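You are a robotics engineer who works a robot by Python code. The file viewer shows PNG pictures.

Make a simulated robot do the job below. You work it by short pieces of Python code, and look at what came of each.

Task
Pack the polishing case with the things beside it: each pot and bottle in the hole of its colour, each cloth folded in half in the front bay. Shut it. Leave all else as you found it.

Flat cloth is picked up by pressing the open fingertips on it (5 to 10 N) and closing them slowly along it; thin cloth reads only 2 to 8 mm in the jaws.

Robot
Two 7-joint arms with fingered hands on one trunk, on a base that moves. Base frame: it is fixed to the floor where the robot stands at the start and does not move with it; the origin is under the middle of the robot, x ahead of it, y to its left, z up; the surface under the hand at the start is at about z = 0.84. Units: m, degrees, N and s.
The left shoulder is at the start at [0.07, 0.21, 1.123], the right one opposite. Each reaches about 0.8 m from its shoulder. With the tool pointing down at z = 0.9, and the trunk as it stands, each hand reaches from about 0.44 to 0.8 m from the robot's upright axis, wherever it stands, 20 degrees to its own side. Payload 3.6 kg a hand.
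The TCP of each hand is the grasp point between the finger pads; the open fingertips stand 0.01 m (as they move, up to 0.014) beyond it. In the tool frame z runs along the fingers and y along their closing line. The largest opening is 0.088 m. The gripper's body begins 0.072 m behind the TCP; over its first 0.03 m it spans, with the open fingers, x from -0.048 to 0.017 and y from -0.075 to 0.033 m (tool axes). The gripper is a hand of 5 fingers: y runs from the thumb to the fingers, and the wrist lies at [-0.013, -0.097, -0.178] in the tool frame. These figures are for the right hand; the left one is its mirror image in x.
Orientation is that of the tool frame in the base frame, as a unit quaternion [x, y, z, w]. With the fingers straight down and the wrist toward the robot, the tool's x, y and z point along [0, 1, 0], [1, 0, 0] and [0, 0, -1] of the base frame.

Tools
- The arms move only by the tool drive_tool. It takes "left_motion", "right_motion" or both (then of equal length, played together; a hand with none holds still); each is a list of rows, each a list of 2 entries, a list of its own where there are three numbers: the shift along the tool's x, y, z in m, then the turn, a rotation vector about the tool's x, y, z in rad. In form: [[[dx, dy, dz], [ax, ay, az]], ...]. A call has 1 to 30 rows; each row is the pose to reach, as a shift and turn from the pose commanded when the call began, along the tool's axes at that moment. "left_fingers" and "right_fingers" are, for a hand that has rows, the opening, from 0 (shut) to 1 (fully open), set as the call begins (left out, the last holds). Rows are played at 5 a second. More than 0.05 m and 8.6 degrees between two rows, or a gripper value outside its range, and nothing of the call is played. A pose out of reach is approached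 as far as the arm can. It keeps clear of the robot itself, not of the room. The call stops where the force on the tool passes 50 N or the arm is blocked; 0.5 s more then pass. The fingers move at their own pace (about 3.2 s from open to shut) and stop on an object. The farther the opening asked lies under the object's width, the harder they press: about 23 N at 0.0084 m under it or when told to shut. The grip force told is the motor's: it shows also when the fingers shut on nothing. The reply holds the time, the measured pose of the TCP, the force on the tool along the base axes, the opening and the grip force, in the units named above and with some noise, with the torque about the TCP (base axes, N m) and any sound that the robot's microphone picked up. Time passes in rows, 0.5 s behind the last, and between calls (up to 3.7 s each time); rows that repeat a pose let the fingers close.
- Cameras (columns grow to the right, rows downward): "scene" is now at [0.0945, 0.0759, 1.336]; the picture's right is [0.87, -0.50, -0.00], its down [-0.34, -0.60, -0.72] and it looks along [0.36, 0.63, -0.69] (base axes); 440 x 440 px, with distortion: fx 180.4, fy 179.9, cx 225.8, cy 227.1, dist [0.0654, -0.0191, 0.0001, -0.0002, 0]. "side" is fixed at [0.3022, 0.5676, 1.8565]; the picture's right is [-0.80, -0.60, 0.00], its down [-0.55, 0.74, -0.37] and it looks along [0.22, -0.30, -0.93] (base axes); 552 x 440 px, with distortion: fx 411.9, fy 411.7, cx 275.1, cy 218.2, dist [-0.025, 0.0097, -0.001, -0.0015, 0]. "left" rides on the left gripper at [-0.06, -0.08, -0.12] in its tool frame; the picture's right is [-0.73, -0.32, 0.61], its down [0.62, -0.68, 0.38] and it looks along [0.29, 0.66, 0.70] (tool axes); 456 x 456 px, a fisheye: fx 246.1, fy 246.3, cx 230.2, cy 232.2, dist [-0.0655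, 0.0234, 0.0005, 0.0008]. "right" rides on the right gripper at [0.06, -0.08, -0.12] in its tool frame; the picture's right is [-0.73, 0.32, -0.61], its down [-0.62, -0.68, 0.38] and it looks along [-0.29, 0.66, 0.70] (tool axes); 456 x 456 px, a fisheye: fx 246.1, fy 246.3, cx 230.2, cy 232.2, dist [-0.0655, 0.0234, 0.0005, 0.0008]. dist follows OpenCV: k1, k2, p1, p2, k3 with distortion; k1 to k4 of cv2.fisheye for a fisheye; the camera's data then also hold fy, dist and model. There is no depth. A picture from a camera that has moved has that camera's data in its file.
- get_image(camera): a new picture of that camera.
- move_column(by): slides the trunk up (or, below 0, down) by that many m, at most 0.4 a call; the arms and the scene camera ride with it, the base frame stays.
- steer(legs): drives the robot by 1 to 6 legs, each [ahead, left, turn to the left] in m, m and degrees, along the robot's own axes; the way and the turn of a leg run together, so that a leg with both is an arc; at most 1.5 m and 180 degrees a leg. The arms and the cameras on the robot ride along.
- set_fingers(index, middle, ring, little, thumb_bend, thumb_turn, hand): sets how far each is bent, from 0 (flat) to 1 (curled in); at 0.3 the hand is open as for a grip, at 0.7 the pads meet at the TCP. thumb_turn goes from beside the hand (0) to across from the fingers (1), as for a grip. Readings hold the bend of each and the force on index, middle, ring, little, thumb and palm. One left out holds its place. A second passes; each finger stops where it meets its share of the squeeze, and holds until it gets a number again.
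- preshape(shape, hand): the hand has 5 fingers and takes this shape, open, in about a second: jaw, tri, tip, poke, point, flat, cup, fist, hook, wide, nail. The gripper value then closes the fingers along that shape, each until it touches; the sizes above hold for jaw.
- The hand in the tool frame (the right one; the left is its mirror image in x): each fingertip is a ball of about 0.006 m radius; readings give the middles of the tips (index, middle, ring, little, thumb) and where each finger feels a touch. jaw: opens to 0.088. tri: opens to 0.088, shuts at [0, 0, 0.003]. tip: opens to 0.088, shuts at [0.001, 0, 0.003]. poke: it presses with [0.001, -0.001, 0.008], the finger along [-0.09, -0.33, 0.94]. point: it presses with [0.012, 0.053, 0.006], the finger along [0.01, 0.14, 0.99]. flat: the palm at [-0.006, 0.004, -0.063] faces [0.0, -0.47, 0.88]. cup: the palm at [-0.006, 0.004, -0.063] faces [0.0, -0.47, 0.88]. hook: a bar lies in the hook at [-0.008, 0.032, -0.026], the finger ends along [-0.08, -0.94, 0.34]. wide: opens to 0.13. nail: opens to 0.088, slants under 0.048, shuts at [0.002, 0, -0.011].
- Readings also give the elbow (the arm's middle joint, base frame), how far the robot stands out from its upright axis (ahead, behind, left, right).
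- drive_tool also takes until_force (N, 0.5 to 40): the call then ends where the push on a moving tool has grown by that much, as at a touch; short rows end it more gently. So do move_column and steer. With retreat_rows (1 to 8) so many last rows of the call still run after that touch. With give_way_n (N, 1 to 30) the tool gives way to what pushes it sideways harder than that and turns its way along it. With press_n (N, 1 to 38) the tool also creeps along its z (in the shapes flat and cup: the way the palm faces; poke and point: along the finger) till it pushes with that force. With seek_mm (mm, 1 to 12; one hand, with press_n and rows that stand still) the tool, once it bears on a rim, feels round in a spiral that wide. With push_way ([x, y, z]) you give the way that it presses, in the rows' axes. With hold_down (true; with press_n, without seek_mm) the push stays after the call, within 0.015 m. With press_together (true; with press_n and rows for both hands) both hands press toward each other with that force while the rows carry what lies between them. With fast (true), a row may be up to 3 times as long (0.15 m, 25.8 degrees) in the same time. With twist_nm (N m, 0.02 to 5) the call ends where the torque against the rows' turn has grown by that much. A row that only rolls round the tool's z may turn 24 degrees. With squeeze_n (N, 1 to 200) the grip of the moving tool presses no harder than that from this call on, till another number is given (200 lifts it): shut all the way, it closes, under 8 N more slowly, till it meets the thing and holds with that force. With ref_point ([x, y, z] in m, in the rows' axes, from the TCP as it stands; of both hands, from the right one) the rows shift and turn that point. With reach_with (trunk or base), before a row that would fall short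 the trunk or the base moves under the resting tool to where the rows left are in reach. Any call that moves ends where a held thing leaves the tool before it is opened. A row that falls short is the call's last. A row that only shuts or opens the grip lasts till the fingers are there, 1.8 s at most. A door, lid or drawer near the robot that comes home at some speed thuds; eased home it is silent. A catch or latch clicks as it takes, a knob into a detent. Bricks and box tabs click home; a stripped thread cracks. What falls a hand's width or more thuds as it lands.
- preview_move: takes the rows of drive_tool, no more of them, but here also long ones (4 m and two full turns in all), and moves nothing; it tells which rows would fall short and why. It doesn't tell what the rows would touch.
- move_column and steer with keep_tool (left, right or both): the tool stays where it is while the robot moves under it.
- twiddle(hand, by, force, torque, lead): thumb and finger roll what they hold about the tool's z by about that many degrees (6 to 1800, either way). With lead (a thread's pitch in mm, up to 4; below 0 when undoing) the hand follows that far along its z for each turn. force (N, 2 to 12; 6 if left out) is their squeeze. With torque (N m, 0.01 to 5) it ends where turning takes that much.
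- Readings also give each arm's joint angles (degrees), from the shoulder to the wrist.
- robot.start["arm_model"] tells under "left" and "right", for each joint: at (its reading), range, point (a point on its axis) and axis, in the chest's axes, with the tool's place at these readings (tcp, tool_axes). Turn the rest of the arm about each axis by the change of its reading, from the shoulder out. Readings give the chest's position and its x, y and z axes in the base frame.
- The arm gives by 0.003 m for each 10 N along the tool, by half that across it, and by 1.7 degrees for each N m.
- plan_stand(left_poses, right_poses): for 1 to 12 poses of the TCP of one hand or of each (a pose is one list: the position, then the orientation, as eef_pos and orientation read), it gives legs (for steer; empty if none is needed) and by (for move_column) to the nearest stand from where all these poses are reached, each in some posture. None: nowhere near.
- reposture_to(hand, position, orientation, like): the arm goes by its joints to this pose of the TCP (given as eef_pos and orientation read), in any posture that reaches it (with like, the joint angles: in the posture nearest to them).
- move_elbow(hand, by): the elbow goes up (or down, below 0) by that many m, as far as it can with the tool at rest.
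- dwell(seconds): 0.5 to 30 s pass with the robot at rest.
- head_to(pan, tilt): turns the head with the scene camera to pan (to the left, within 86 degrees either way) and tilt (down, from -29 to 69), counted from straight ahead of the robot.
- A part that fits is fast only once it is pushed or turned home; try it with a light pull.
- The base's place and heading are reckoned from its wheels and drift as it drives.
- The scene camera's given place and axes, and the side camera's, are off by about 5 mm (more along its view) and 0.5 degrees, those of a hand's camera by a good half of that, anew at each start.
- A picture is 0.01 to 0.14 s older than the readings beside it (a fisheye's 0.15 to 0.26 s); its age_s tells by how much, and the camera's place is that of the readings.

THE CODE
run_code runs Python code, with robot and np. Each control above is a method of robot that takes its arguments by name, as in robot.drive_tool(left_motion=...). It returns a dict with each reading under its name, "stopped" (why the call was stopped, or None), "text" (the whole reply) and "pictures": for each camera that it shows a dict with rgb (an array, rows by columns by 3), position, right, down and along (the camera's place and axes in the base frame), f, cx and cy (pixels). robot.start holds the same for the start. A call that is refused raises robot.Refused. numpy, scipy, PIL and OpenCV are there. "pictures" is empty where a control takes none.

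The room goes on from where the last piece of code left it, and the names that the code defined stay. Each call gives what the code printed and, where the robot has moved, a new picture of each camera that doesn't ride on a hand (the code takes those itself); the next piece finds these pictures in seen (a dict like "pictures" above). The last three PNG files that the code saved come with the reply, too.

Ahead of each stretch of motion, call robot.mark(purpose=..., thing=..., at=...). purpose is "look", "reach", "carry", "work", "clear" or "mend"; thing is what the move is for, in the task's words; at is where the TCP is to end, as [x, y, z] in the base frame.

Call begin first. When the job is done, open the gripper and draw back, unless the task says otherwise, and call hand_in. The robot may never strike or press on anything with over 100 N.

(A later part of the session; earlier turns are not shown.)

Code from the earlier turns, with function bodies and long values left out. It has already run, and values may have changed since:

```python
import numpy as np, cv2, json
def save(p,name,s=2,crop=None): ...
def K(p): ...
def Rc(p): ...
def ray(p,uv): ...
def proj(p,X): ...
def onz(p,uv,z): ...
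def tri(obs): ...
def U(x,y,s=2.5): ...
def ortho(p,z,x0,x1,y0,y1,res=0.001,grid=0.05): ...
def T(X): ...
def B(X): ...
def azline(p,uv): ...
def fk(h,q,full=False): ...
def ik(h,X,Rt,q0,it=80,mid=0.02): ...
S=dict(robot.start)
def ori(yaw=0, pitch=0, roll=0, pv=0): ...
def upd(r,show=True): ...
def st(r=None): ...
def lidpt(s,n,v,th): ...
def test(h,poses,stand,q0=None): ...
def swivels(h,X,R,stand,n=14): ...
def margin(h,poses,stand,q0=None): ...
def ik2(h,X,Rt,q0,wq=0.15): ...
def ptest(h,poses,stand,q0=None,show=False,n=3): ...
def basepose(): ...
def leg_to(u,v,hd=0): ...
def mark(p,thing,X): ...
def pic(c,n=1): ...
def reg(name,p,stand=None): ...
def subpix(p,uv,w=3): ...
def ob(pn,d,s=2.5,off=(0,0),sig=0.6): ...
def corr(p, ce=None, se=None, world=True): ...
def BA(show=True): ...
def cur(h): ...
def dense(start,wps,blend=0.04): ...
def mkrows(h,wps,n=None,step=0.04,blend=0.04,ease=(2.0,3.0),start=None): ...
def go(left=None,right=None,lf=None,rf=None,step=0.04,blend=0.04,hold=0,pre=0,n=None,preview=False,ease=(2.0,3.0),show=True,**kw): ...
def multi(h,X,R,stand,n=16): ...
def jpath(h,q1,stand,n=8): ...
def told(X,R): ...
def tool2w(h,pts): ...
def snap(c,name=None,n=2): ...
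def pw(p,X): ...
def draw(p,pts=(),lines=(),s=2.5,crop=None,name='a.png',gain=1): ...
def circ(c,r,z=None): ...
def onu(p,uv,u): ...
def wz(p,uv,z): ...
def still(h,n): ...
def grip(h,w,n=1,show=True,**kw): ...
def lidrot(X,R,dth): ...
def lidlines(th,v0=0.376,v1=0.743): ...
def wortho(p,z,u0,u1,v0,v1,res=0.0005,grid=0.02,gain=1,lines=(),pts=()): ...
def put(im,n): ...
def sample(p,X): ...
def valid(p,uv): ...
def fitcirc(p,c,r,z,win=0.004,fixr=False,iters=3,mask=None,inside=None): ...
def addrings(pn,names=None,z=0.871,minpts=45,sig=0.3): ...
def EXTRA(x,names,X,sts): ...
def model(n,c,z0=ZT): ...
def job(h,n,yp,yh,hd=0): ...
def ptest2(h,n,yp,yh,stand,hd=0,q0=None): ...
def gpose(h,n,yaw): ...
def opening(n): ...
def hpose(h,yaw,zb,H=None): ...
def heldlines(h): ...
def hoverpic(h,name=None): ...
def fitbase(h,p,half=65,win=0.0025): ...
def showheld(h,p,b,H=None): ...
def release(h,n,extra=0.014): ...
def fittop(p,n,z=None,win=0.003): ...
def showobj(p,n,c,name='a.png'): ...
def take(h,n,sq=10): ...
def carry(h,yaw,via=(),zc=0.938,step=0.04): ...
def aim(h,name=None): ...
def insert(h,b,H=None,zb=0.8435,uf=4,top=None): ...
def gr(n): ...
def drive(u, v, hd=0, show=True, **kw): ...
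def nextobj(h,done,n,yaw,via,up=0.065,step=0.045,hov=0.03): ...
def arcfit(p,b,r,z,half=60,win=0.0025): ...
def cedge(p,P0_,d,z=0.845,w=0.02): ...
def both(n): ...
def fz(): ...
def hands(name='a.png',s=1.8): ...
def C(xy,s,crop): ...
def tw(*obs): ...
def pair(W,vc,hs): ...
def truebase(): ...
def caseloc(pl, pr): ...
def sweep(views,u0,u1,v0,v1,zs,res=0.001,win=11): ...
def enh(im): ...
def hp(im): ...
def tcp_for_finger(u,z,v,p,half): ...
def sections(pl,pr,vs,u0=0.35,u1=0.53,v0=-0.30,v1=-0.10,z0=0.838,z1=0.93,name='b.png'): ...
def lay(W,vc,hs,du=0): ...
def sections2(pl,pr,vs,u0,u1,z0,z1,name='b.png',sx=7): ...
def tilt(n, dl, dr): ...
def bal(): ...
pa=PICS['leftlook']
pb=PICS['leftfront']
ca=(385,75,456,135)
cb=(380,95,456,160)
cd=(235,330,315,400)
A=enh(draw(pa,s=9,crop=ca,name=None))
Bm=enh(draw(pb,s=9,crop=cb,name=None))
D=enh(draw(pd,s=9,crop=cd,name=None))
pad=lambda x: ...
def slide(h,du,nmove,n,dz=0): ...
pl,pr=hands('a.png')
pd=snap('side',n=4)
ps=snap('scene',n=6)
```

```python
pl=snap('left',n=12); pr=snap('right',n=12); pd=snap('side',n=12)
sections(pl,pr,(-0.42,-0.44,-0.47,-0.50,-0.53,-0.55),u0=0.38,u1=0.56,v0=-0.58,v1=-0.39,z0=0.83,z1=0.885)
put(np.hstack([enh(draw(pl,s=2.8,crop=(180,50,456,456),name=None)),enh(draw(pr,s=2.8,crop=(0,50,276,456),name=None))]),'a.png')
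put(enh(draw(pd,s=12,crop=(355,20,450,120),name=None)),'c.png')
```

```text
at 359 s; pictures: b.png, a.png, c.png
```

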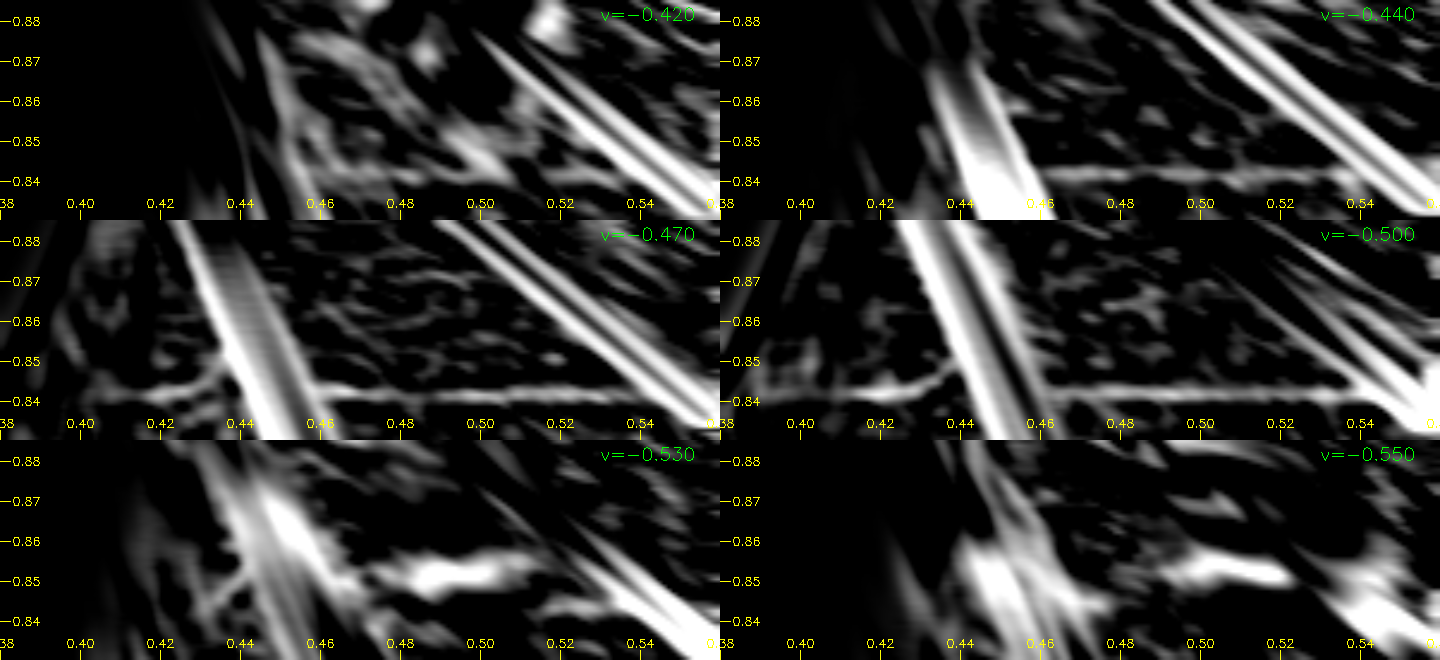

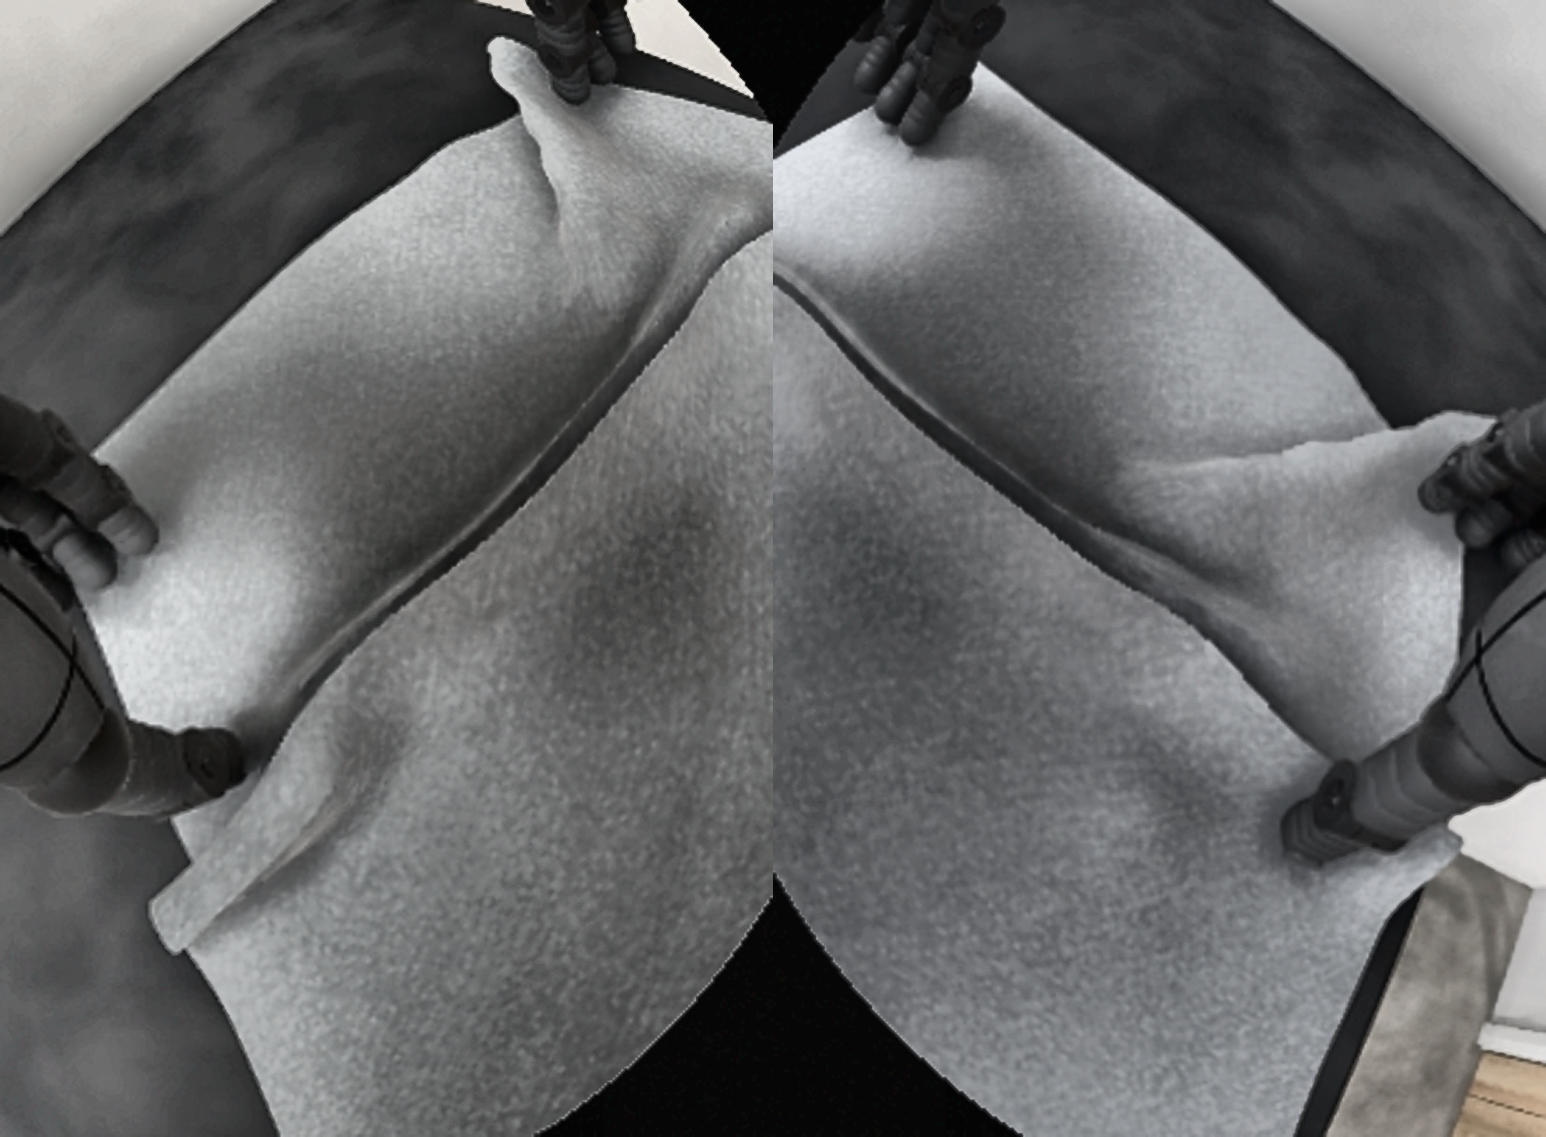

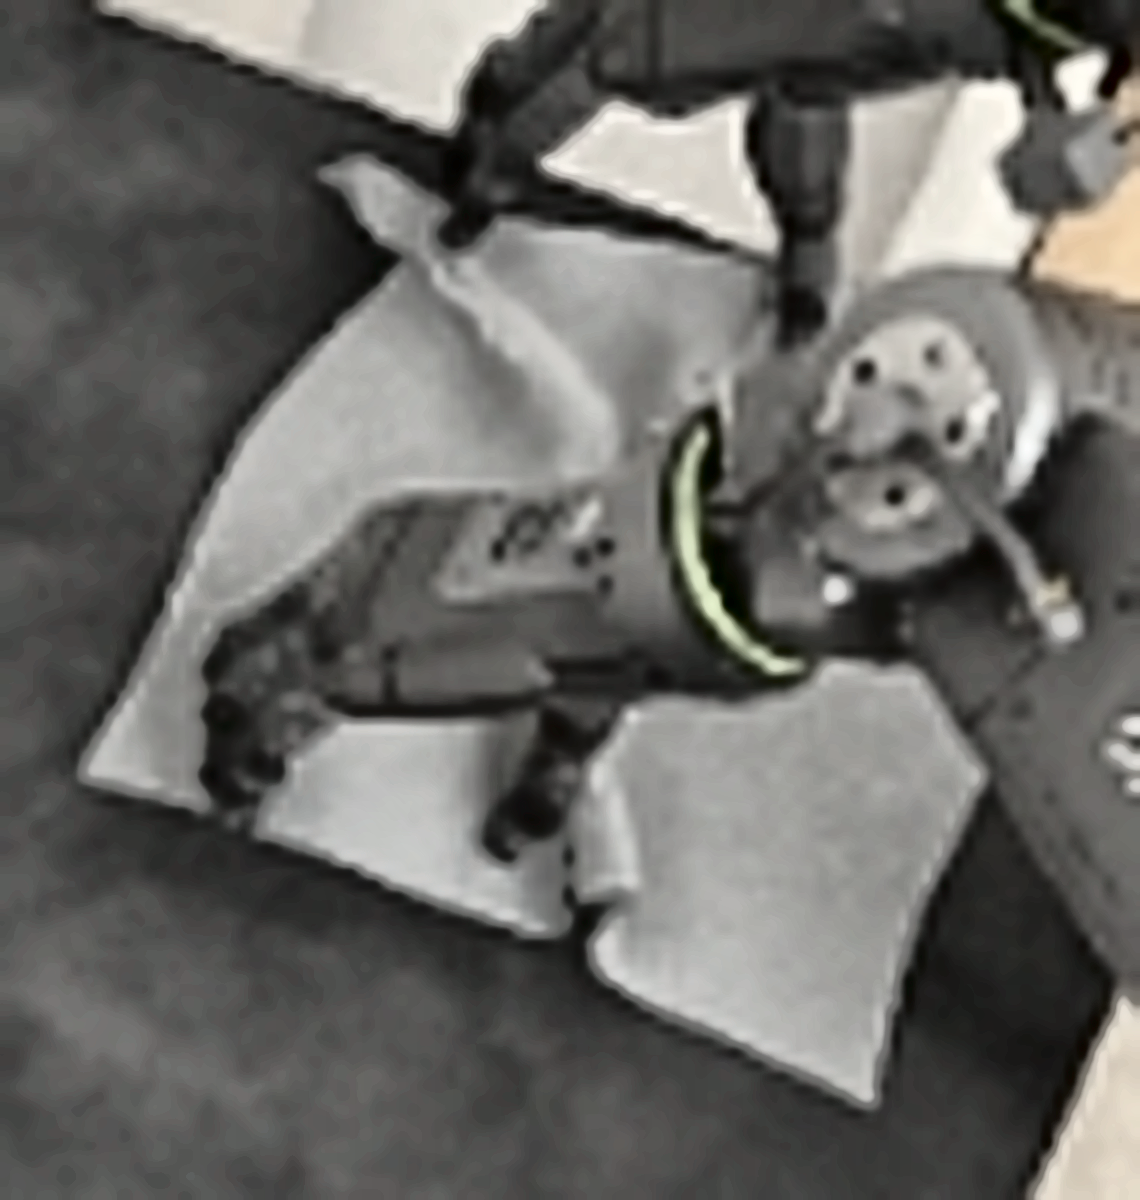

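```python
mark('mend','grey cloth',[0.487,-0.39,0.856])
go(left=[([0.472,-0.393,0.868],ori(0,0)),([0.487,-0.389,0.868],ori(0,-1)),([0.487,-0.389,0.858],ori(0,-1))],
   right=[([0.477,-0.584,0.876],ori(0,0)),([0.487,-0.586,0.876],ori(0,-1)),([0.487,-0.586,0.866],ori(0,-1))],n=10,blend=0.008,lf=0.36,rf=0.36)
pl,pr=hands('a.png'); pd=snap('side',n=8); ps=snap('scene',n=6)
put(np.hstack([enh(wortho(p,0.843,0.28,0.62,-0.64,-0.33,res=0.0006)) for p in(pl,pr,pd)]),'b.png')
```

```text
t 361.4 stopped: None
  left [ 0.4874 -0.3889  0.8579] z [-0.02  0.   -1.  ] y [ 1.    0.   -0.02] F [0.5 0.3 0.1] w 0.0321 g 0.0 q [ 44  16 -55  70  18 -62  46]
  right [ 0.4879 -0.5858  0.8658] z [-0.01 -0.   -1.  ] y [ 1.    0.   -0.01] F [ 0.3 -0.5  0.3] w 0.0327 g 0.0 q [  81   21 -121   73 -135   42  -94]
  >> left joints allow a turn about the tool's z of: [70.0, -40.0] | right joints allow a turn about the tool's z of: [70.0, -30.0]
at 361 s; pictures: scene, side, a.png, b.png
```

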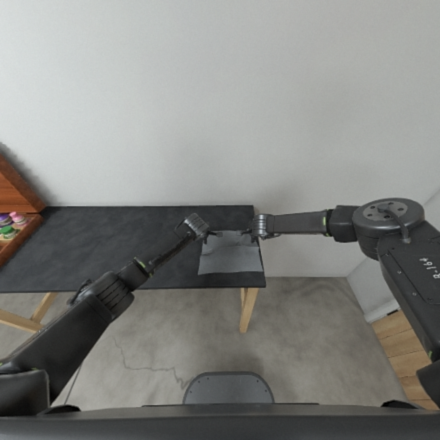

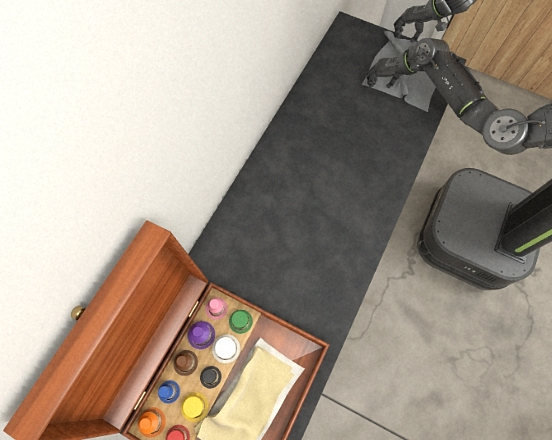

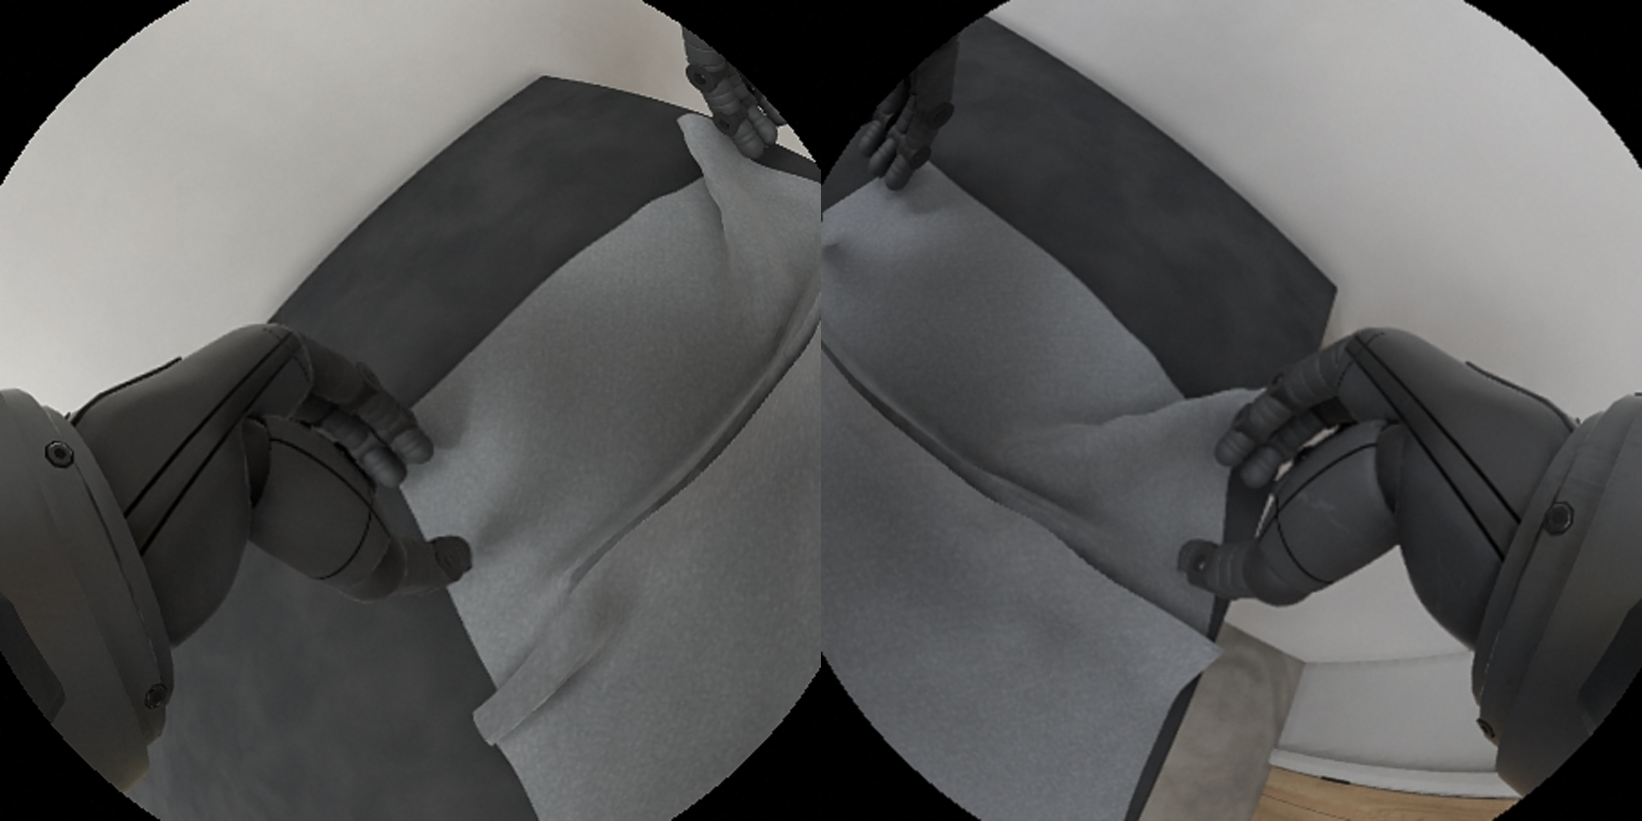

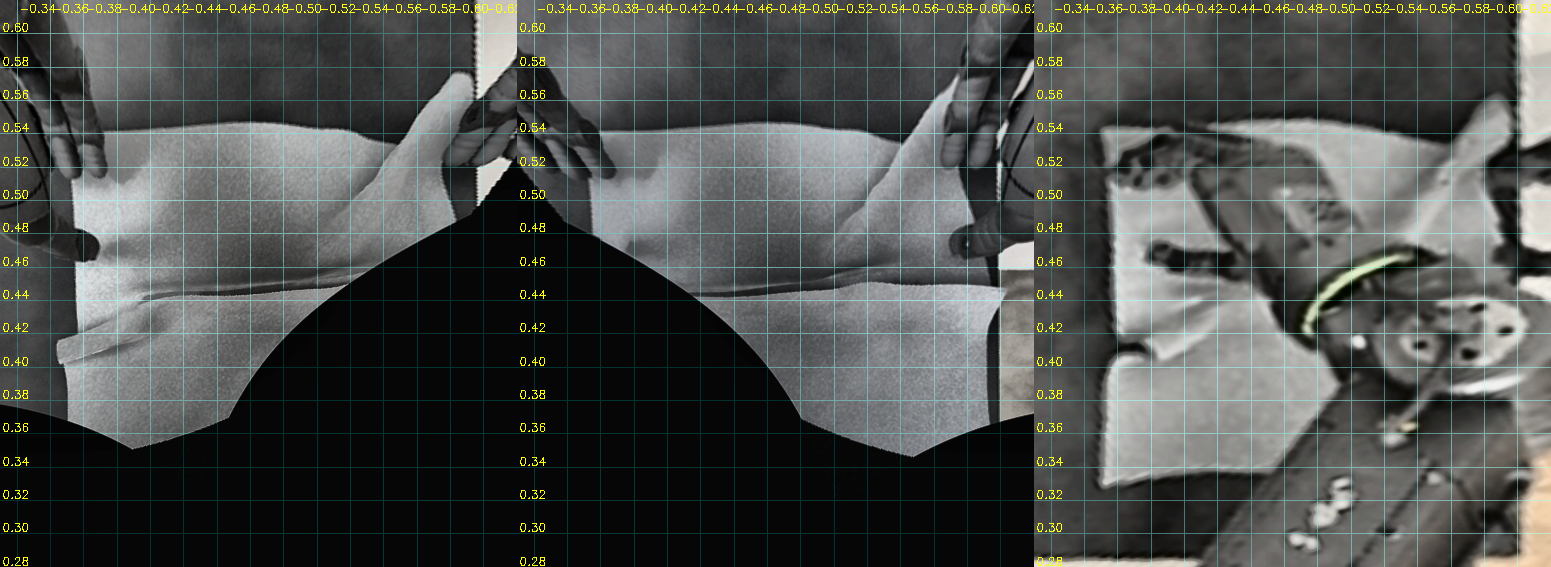

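```python
mark('mend','grey cloth',[0.541,-0.387,0.85])
go(left=[([0.487,-0.390,0.8497],ori(0,-0.5))],right=[([0.486,-0.580,0.8500],ori(0,-0.5))],step=0.008,show=False); bal()
XL=cur('left')[0]; XR=cur('right')[0]
go(left=[([0.541,-0.387,XL[2]],ori(0,-0.5))],right=[([0.540,-0.590,XR[2]],ori(0,-0.5))],n=11,pre=2,press_n=4.5); bal()
pl,pr=hands('a.png'); pd=snap('side',n=8); ps=snap('scene',n=6)
put(np.hstack([enh(wortho(p,0.843,0.28,0.64,-0.64,-0.33,res=0.0006)) for p in(pr,ps,pd)]),'b.png')
```

```text
left F [0.7 0.7 0.8] M [-0.05  0.03  0.02] load at u-offset -0.043 pitch -0.81 z 0.8504 w 0.0321 tips z [0.0033, 0.0035, 0.0008, -0.0102, 0.0019]
right F [ 1.  -2.2  1. ] M [ 0.15 -0.01  0.08] load at u-offset 0.005 pitch -0.57 z 0.8508 w 0.0327 tips z [0.0028, 0.0029, -0.0002, -0.0102, 0.0019]
t 365.8 stopped: None
  left [ 0.5418 -0.3865  0.8496] z [-0. -0. -1.] y [ 1.  0. -0.] F [2.1 1.  3. ] w 0.0306 g 4.4 q [ 52   7 -54  45  21 -50  38]
  right [ 0.5402 -0.5885  0.8511] z [-0.01  0.   -1.  ] y [ 1.    0.01 -0.01] F [-2.7  0.3  6.2] w 0.0324 g 0.0 q [  76   12 -119   49 -119   33 -113]
  >> left joints allow a turn about the tool's z of: [30.0, -30.0] | right joints allow a turn about the tool's z of: [40.0, -10.0]
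left F [2.1 1.  3. ] M [-0.14 -0.08 -0.02] load at u-offset 0.02 pitch -0.09 z 0.8496 w 0.0306 tips z [0.0033, 0.002, -0.0003, -0.0094, 0.0002]
right F [-2.7  0.3  6.2] M [-0.03  0.02  0.01] load at u-offset -0.0 pitch -0.47 z 0.8511 w 0.0324 tips z [0.0031, 0.0035, -0.0002, -0.0102, 0.0019]
at 366 s; pictures: scene, side, a.png, b.png
```

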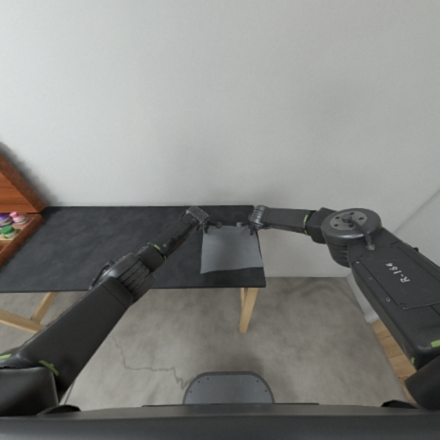

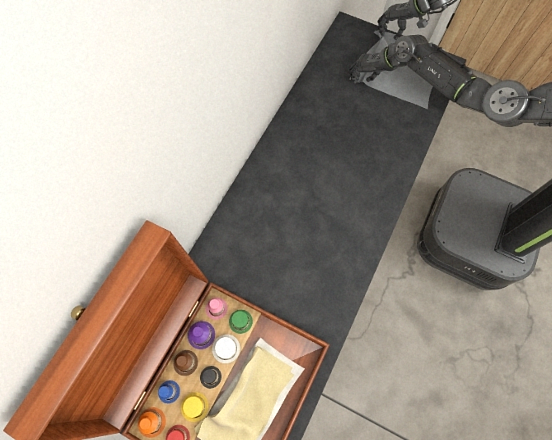

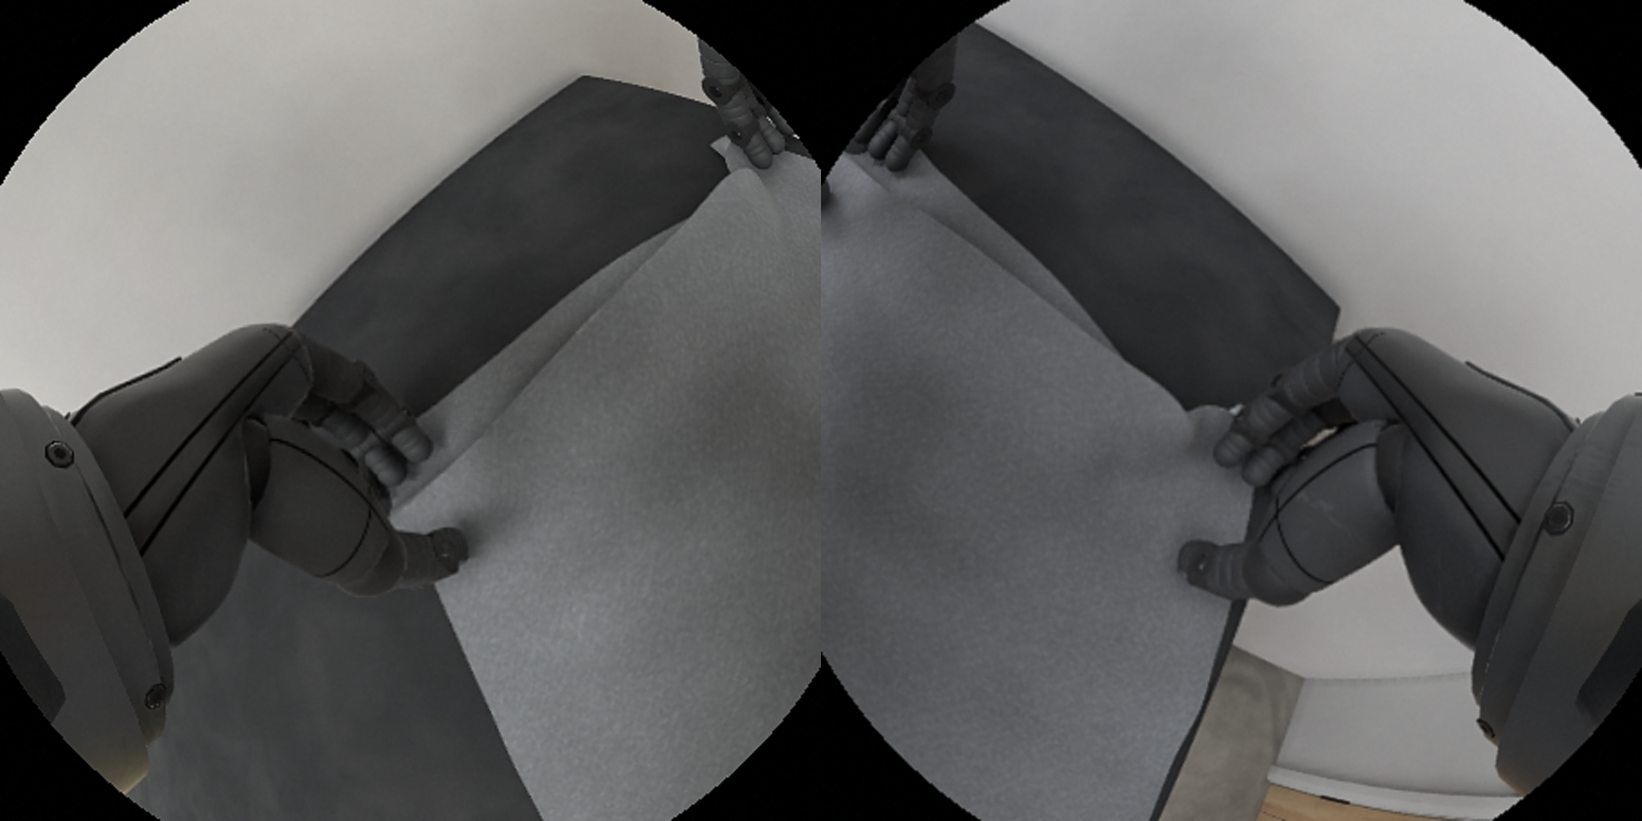

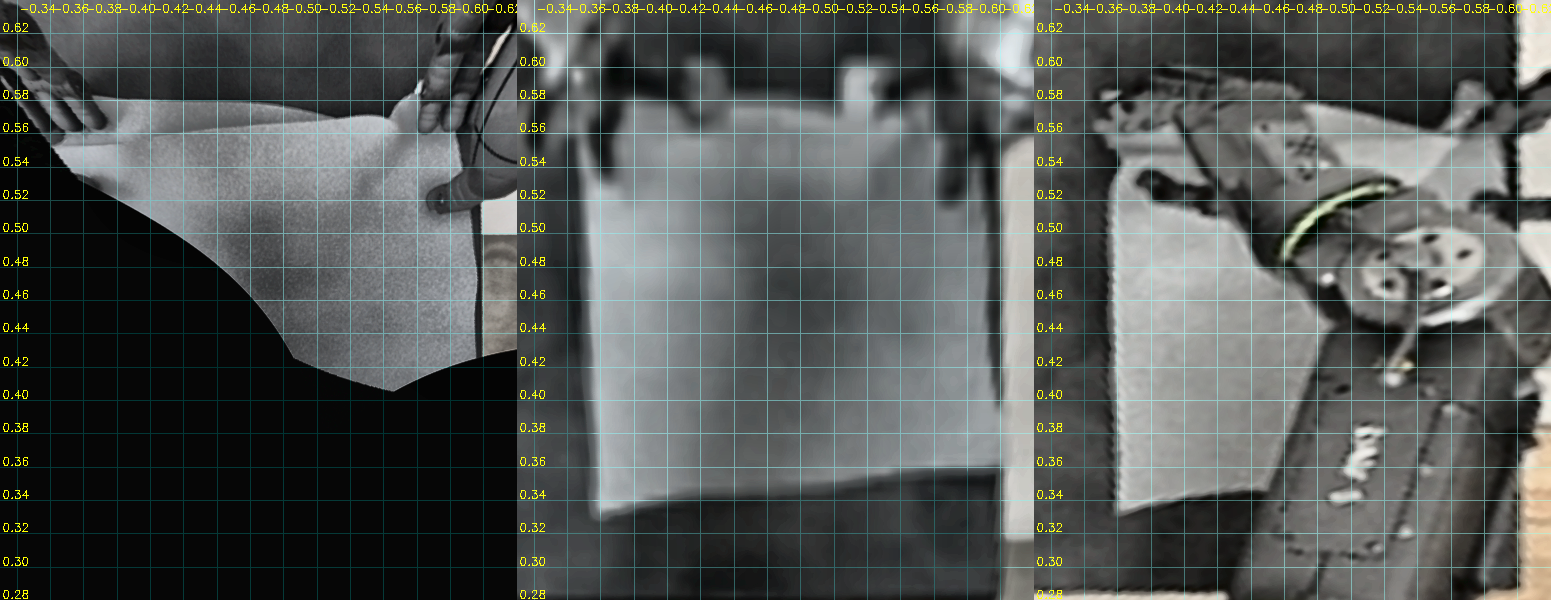

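```python
GL=np.array([0.4635,-0.393,0.8497]); GR=np.array([0.4865,-0.585,0.8501]); RG=ori(6,0.4)
mark('reach','grey cloth',GL)
go(left=[([0.536,-0.387,0.875],ori(1,0)),(GL+[0,0,0.022],RG),(GL,RG)],right=[([0.538,-0.588,0.875],ori(1,0)),(GR+[0,0,0.022],RG),(GR,RG)],step=0.014,blend=0.012,ease=(2,4),lf=0.42,rf=0.42); bal()
pl,pr=hands('a.png'); pd=snap('side',n=8); ps=snap('scene',n=6)
put(np.hstack([enh(wortho(p,0.843,0.28,0.64,-0.64,-0.33,res=0.0006)) for p in(pr,ps,pd)]),'b.png')
```

```text
t 369.0 stopped: None
  left [ 0.4623 -0.3924  0.8504] z [ 0.  0. -1.] y [1.  0.1 0. ] F [0.6 0.6 4.2] w 0.0357 g 0.0 q [ 39  16 -54  76  10 -67  54]
  right [ 0.486  -0.5863  0.8502] z [ 0.01 -0.   -1.  ] y [0.99 0.1  0.01] F [ 1.6 -0.2  5.7] w 0.0384 g 0.0 q [  79   22 -120   71 -138   37  -98]
  >> left joints allow a turn about the tool's z of: [90.0, -20.0] | right joints allow a turn about the tool's z of: [80.0, -20.0]
left F [0.6 0.6 4.2] M [-0.05  0.08  0.02] load at u-offset -0.02 pitch 0.17 z 0.8504 w 0.0357 tips z [0.0031, 0.0035, 0.0013, -0.0104, 0.0027]
right F [ 1.6 -0.2  5.7] M [-0.    0.04  0.06] load at u-offset -0.01 pitch 0.48 z 0.8502 w 0.0384 tips z [0.0025, 0.0032, -0.0007, -0.0099, 0.0019]
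at 369 s; pictures: scene, side, a.png, b.png
```

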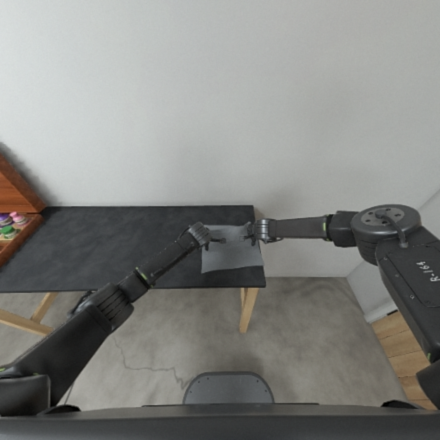

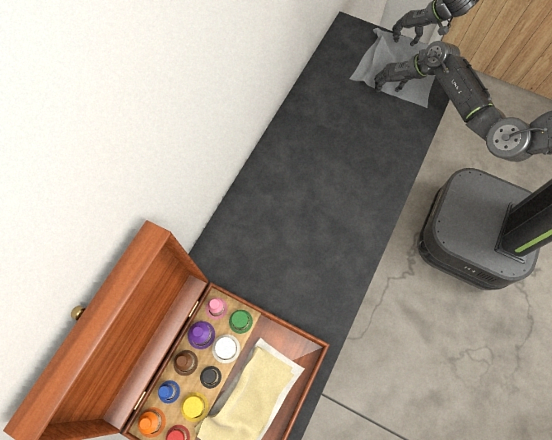

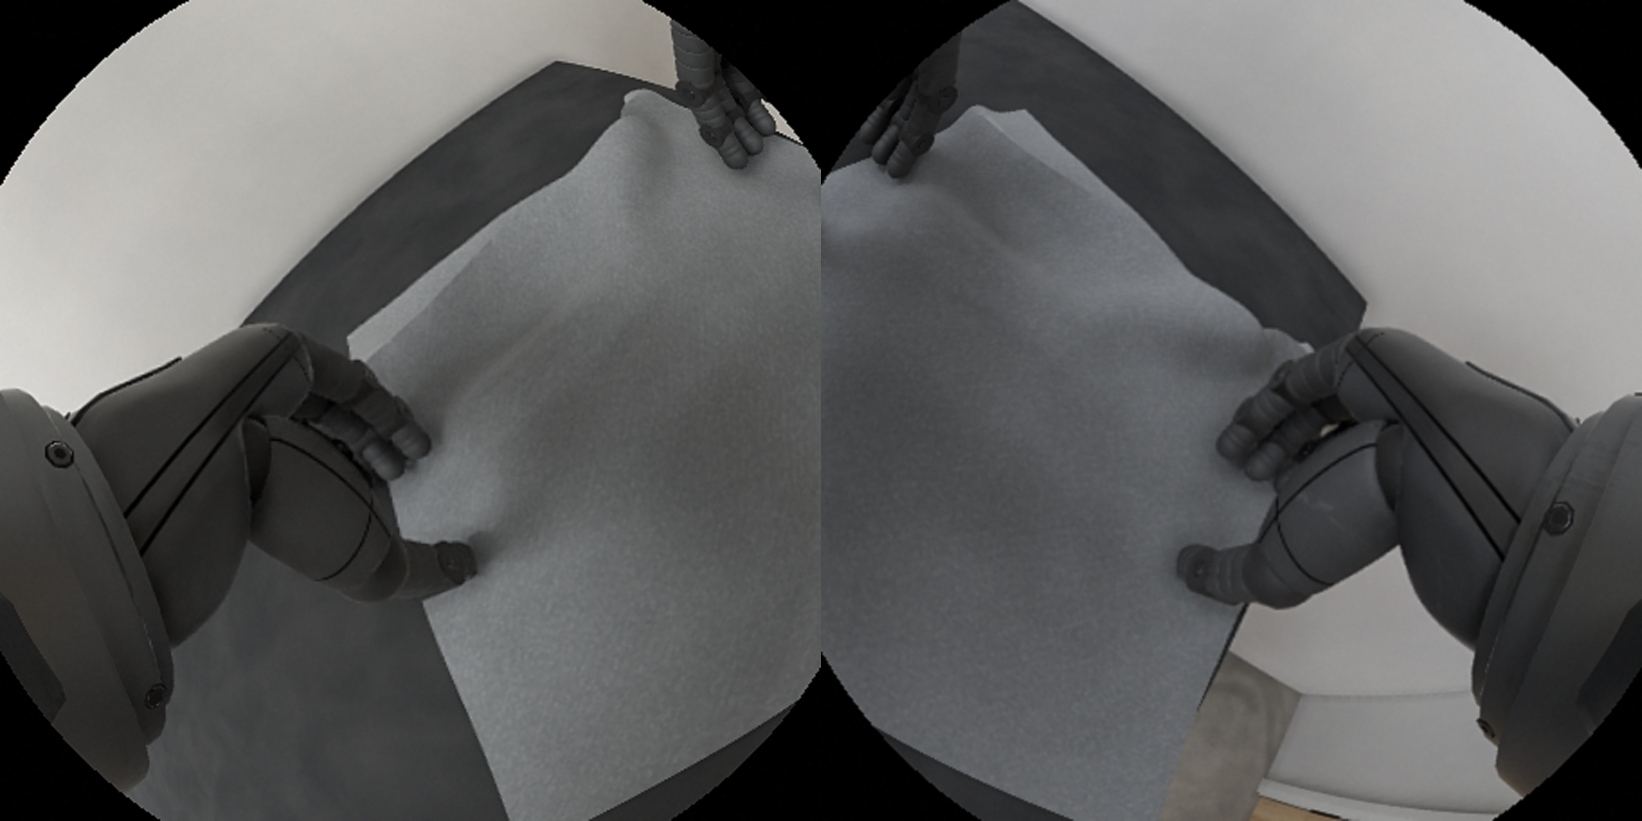

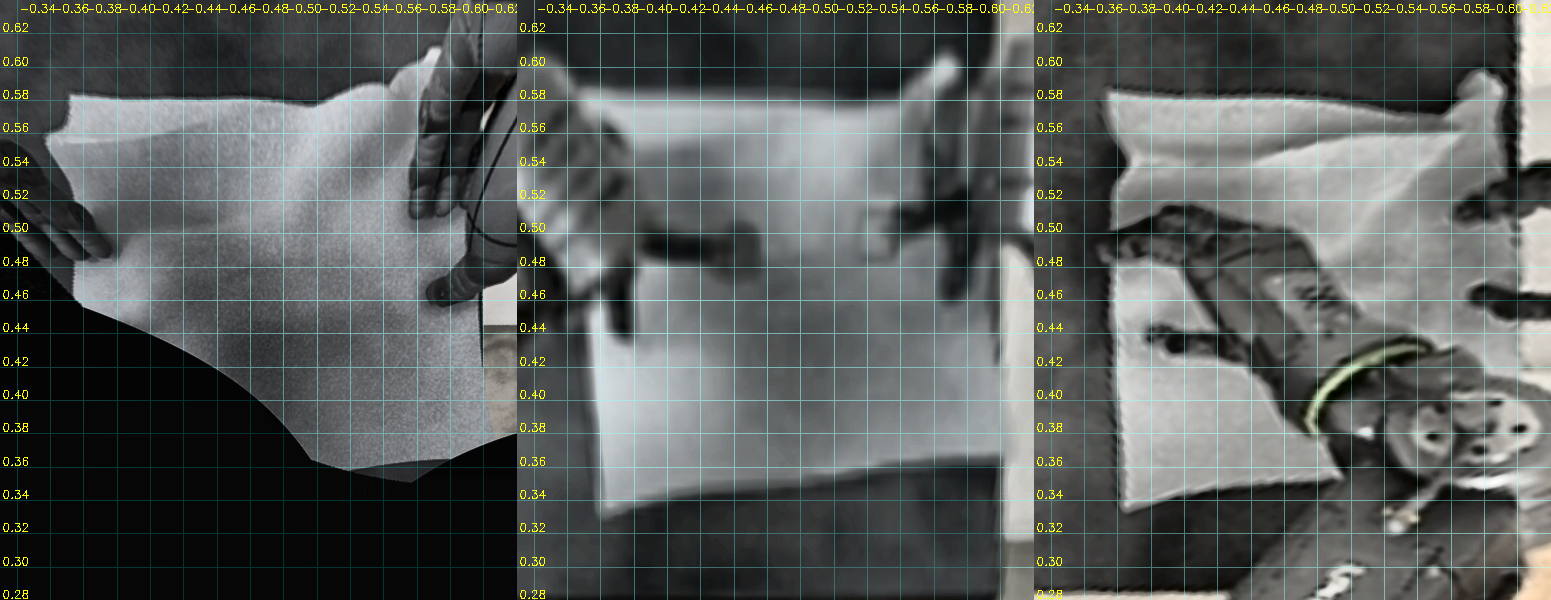

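```python
pl=snap('left',n=12); pr=snap('right',n=12); pd=snap('side',n=16)
A=draw(pl,s=9,crop=(320,35,400,115),name=None,gain=1.5); Bm=draw(pr,s=9,crop=(215,160,295,240),name=None,gain=1.5); D=draw(pd,s=20,crop=(362,16,398,52),name=None,gain=1.2)
put(np.hstack([A,Bm]),'a.png'); put(D,'b.png')
```

```text
at 369 s; pictures: a.png, b.png
```

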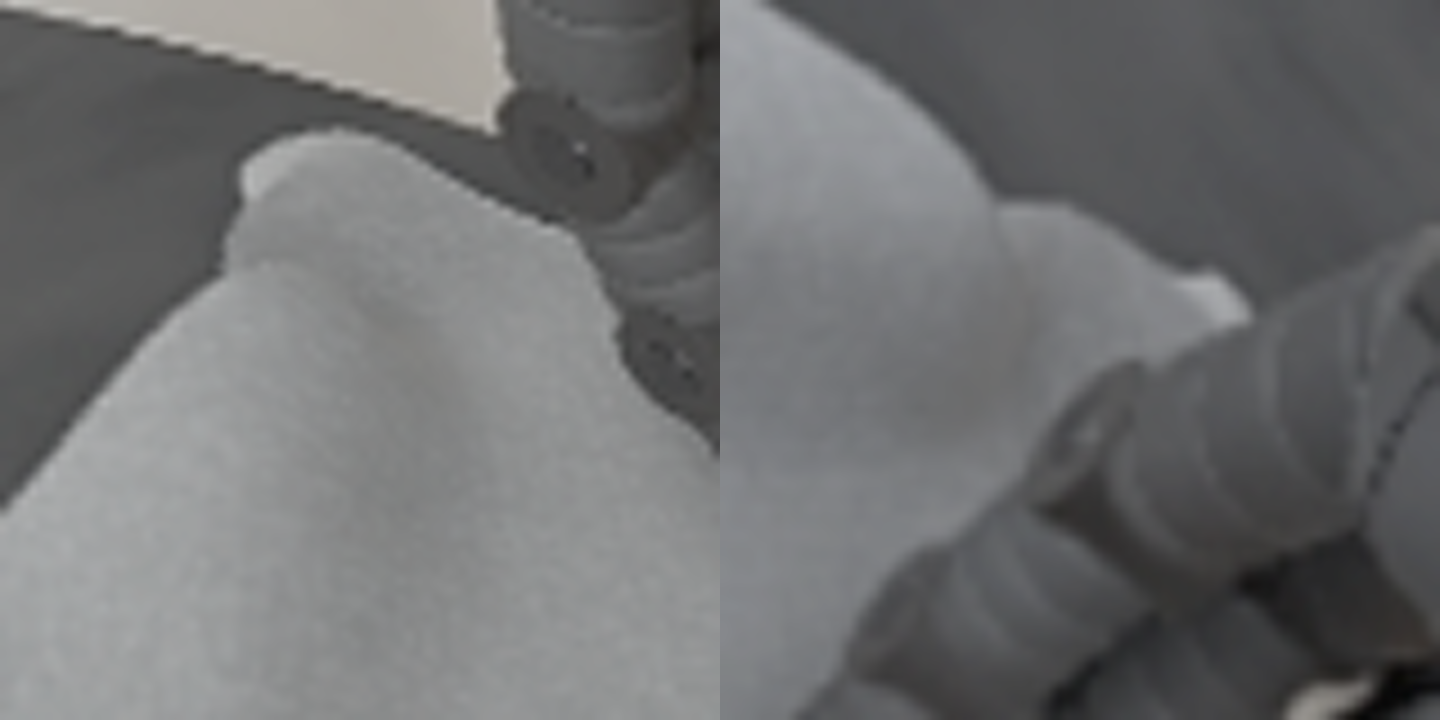

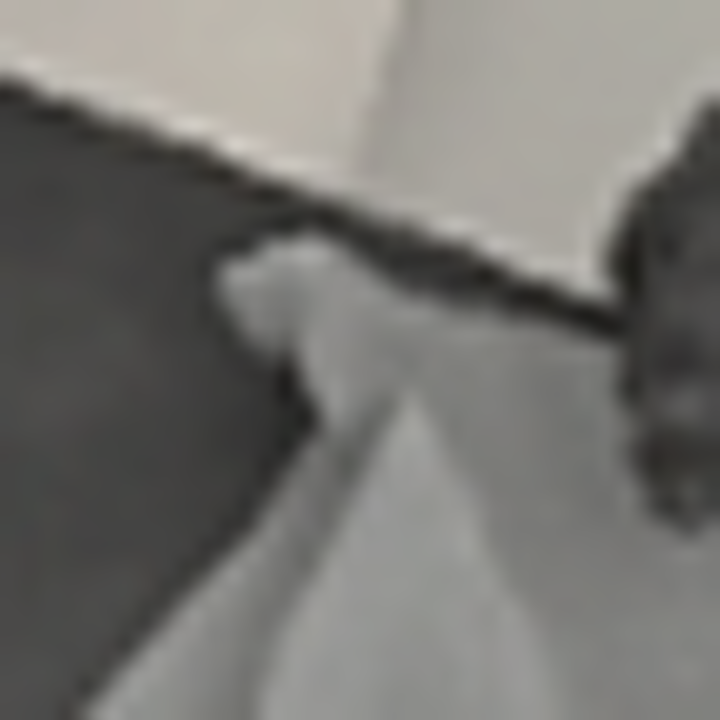

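```python
mark('work','grey cloth',[0.455,-0.393,0.85])
go(left=[([0.4545,-0.3933,0.8507],RG)],right=[([0.481,-0.5868,0.8508],RG)],n=7,ease=(0,0),hold=3,lf=0,rf=0,squeeze_n=25,show=False)
bal(); print(S['left_fingertips'],S['right_fingertips'])
pl,pr=hands('a.png'); pd=snap('side',n=4); ps=snap('scene',n=6)
put(np.hstack([enh(wortho(p,0.843,0.28,0.64,-0.64,-0.33,res=0.0006)) for p in(pr,ps,pd)]),'b.png')
```

```text
left F [0.7 0.5 0.1] M [-0.07  0.07 -0.02] load at u-offset -0.156 pitch 0.57 z 0.8497 w 0.0 tips z [0.0026, 0.0016, -0.0001, -0.0097, -0.001]
right F [1.2 0.1 0.6] M [-0.    0.16  0.03] load at u-offset -0.29 pitch 0.24 z 0.8485 w 0.0036 tips z [-0.0013, 0.0003, 0.0008, -0.0103, -0.0051]
[[-0.0054, -0.0006, 0.0026], [0.0099, -0.0031, 0.0016], [0.0233, -0.0012, -0.0001], [0.0362, 0.0005, -0.0097], [0.0005, -0.001, -0.001]] [[0.0046, -0.0081, -0.0013], [-0.009, 0.0133, 0.0003], [-0.0238, 0.0028, 0.0008], [-0.035, 0.0055, -0.0103], [-0.0037, 0.007, -0.0051]]
at 376 s; pictures: scene, side, a.png, b.png
```

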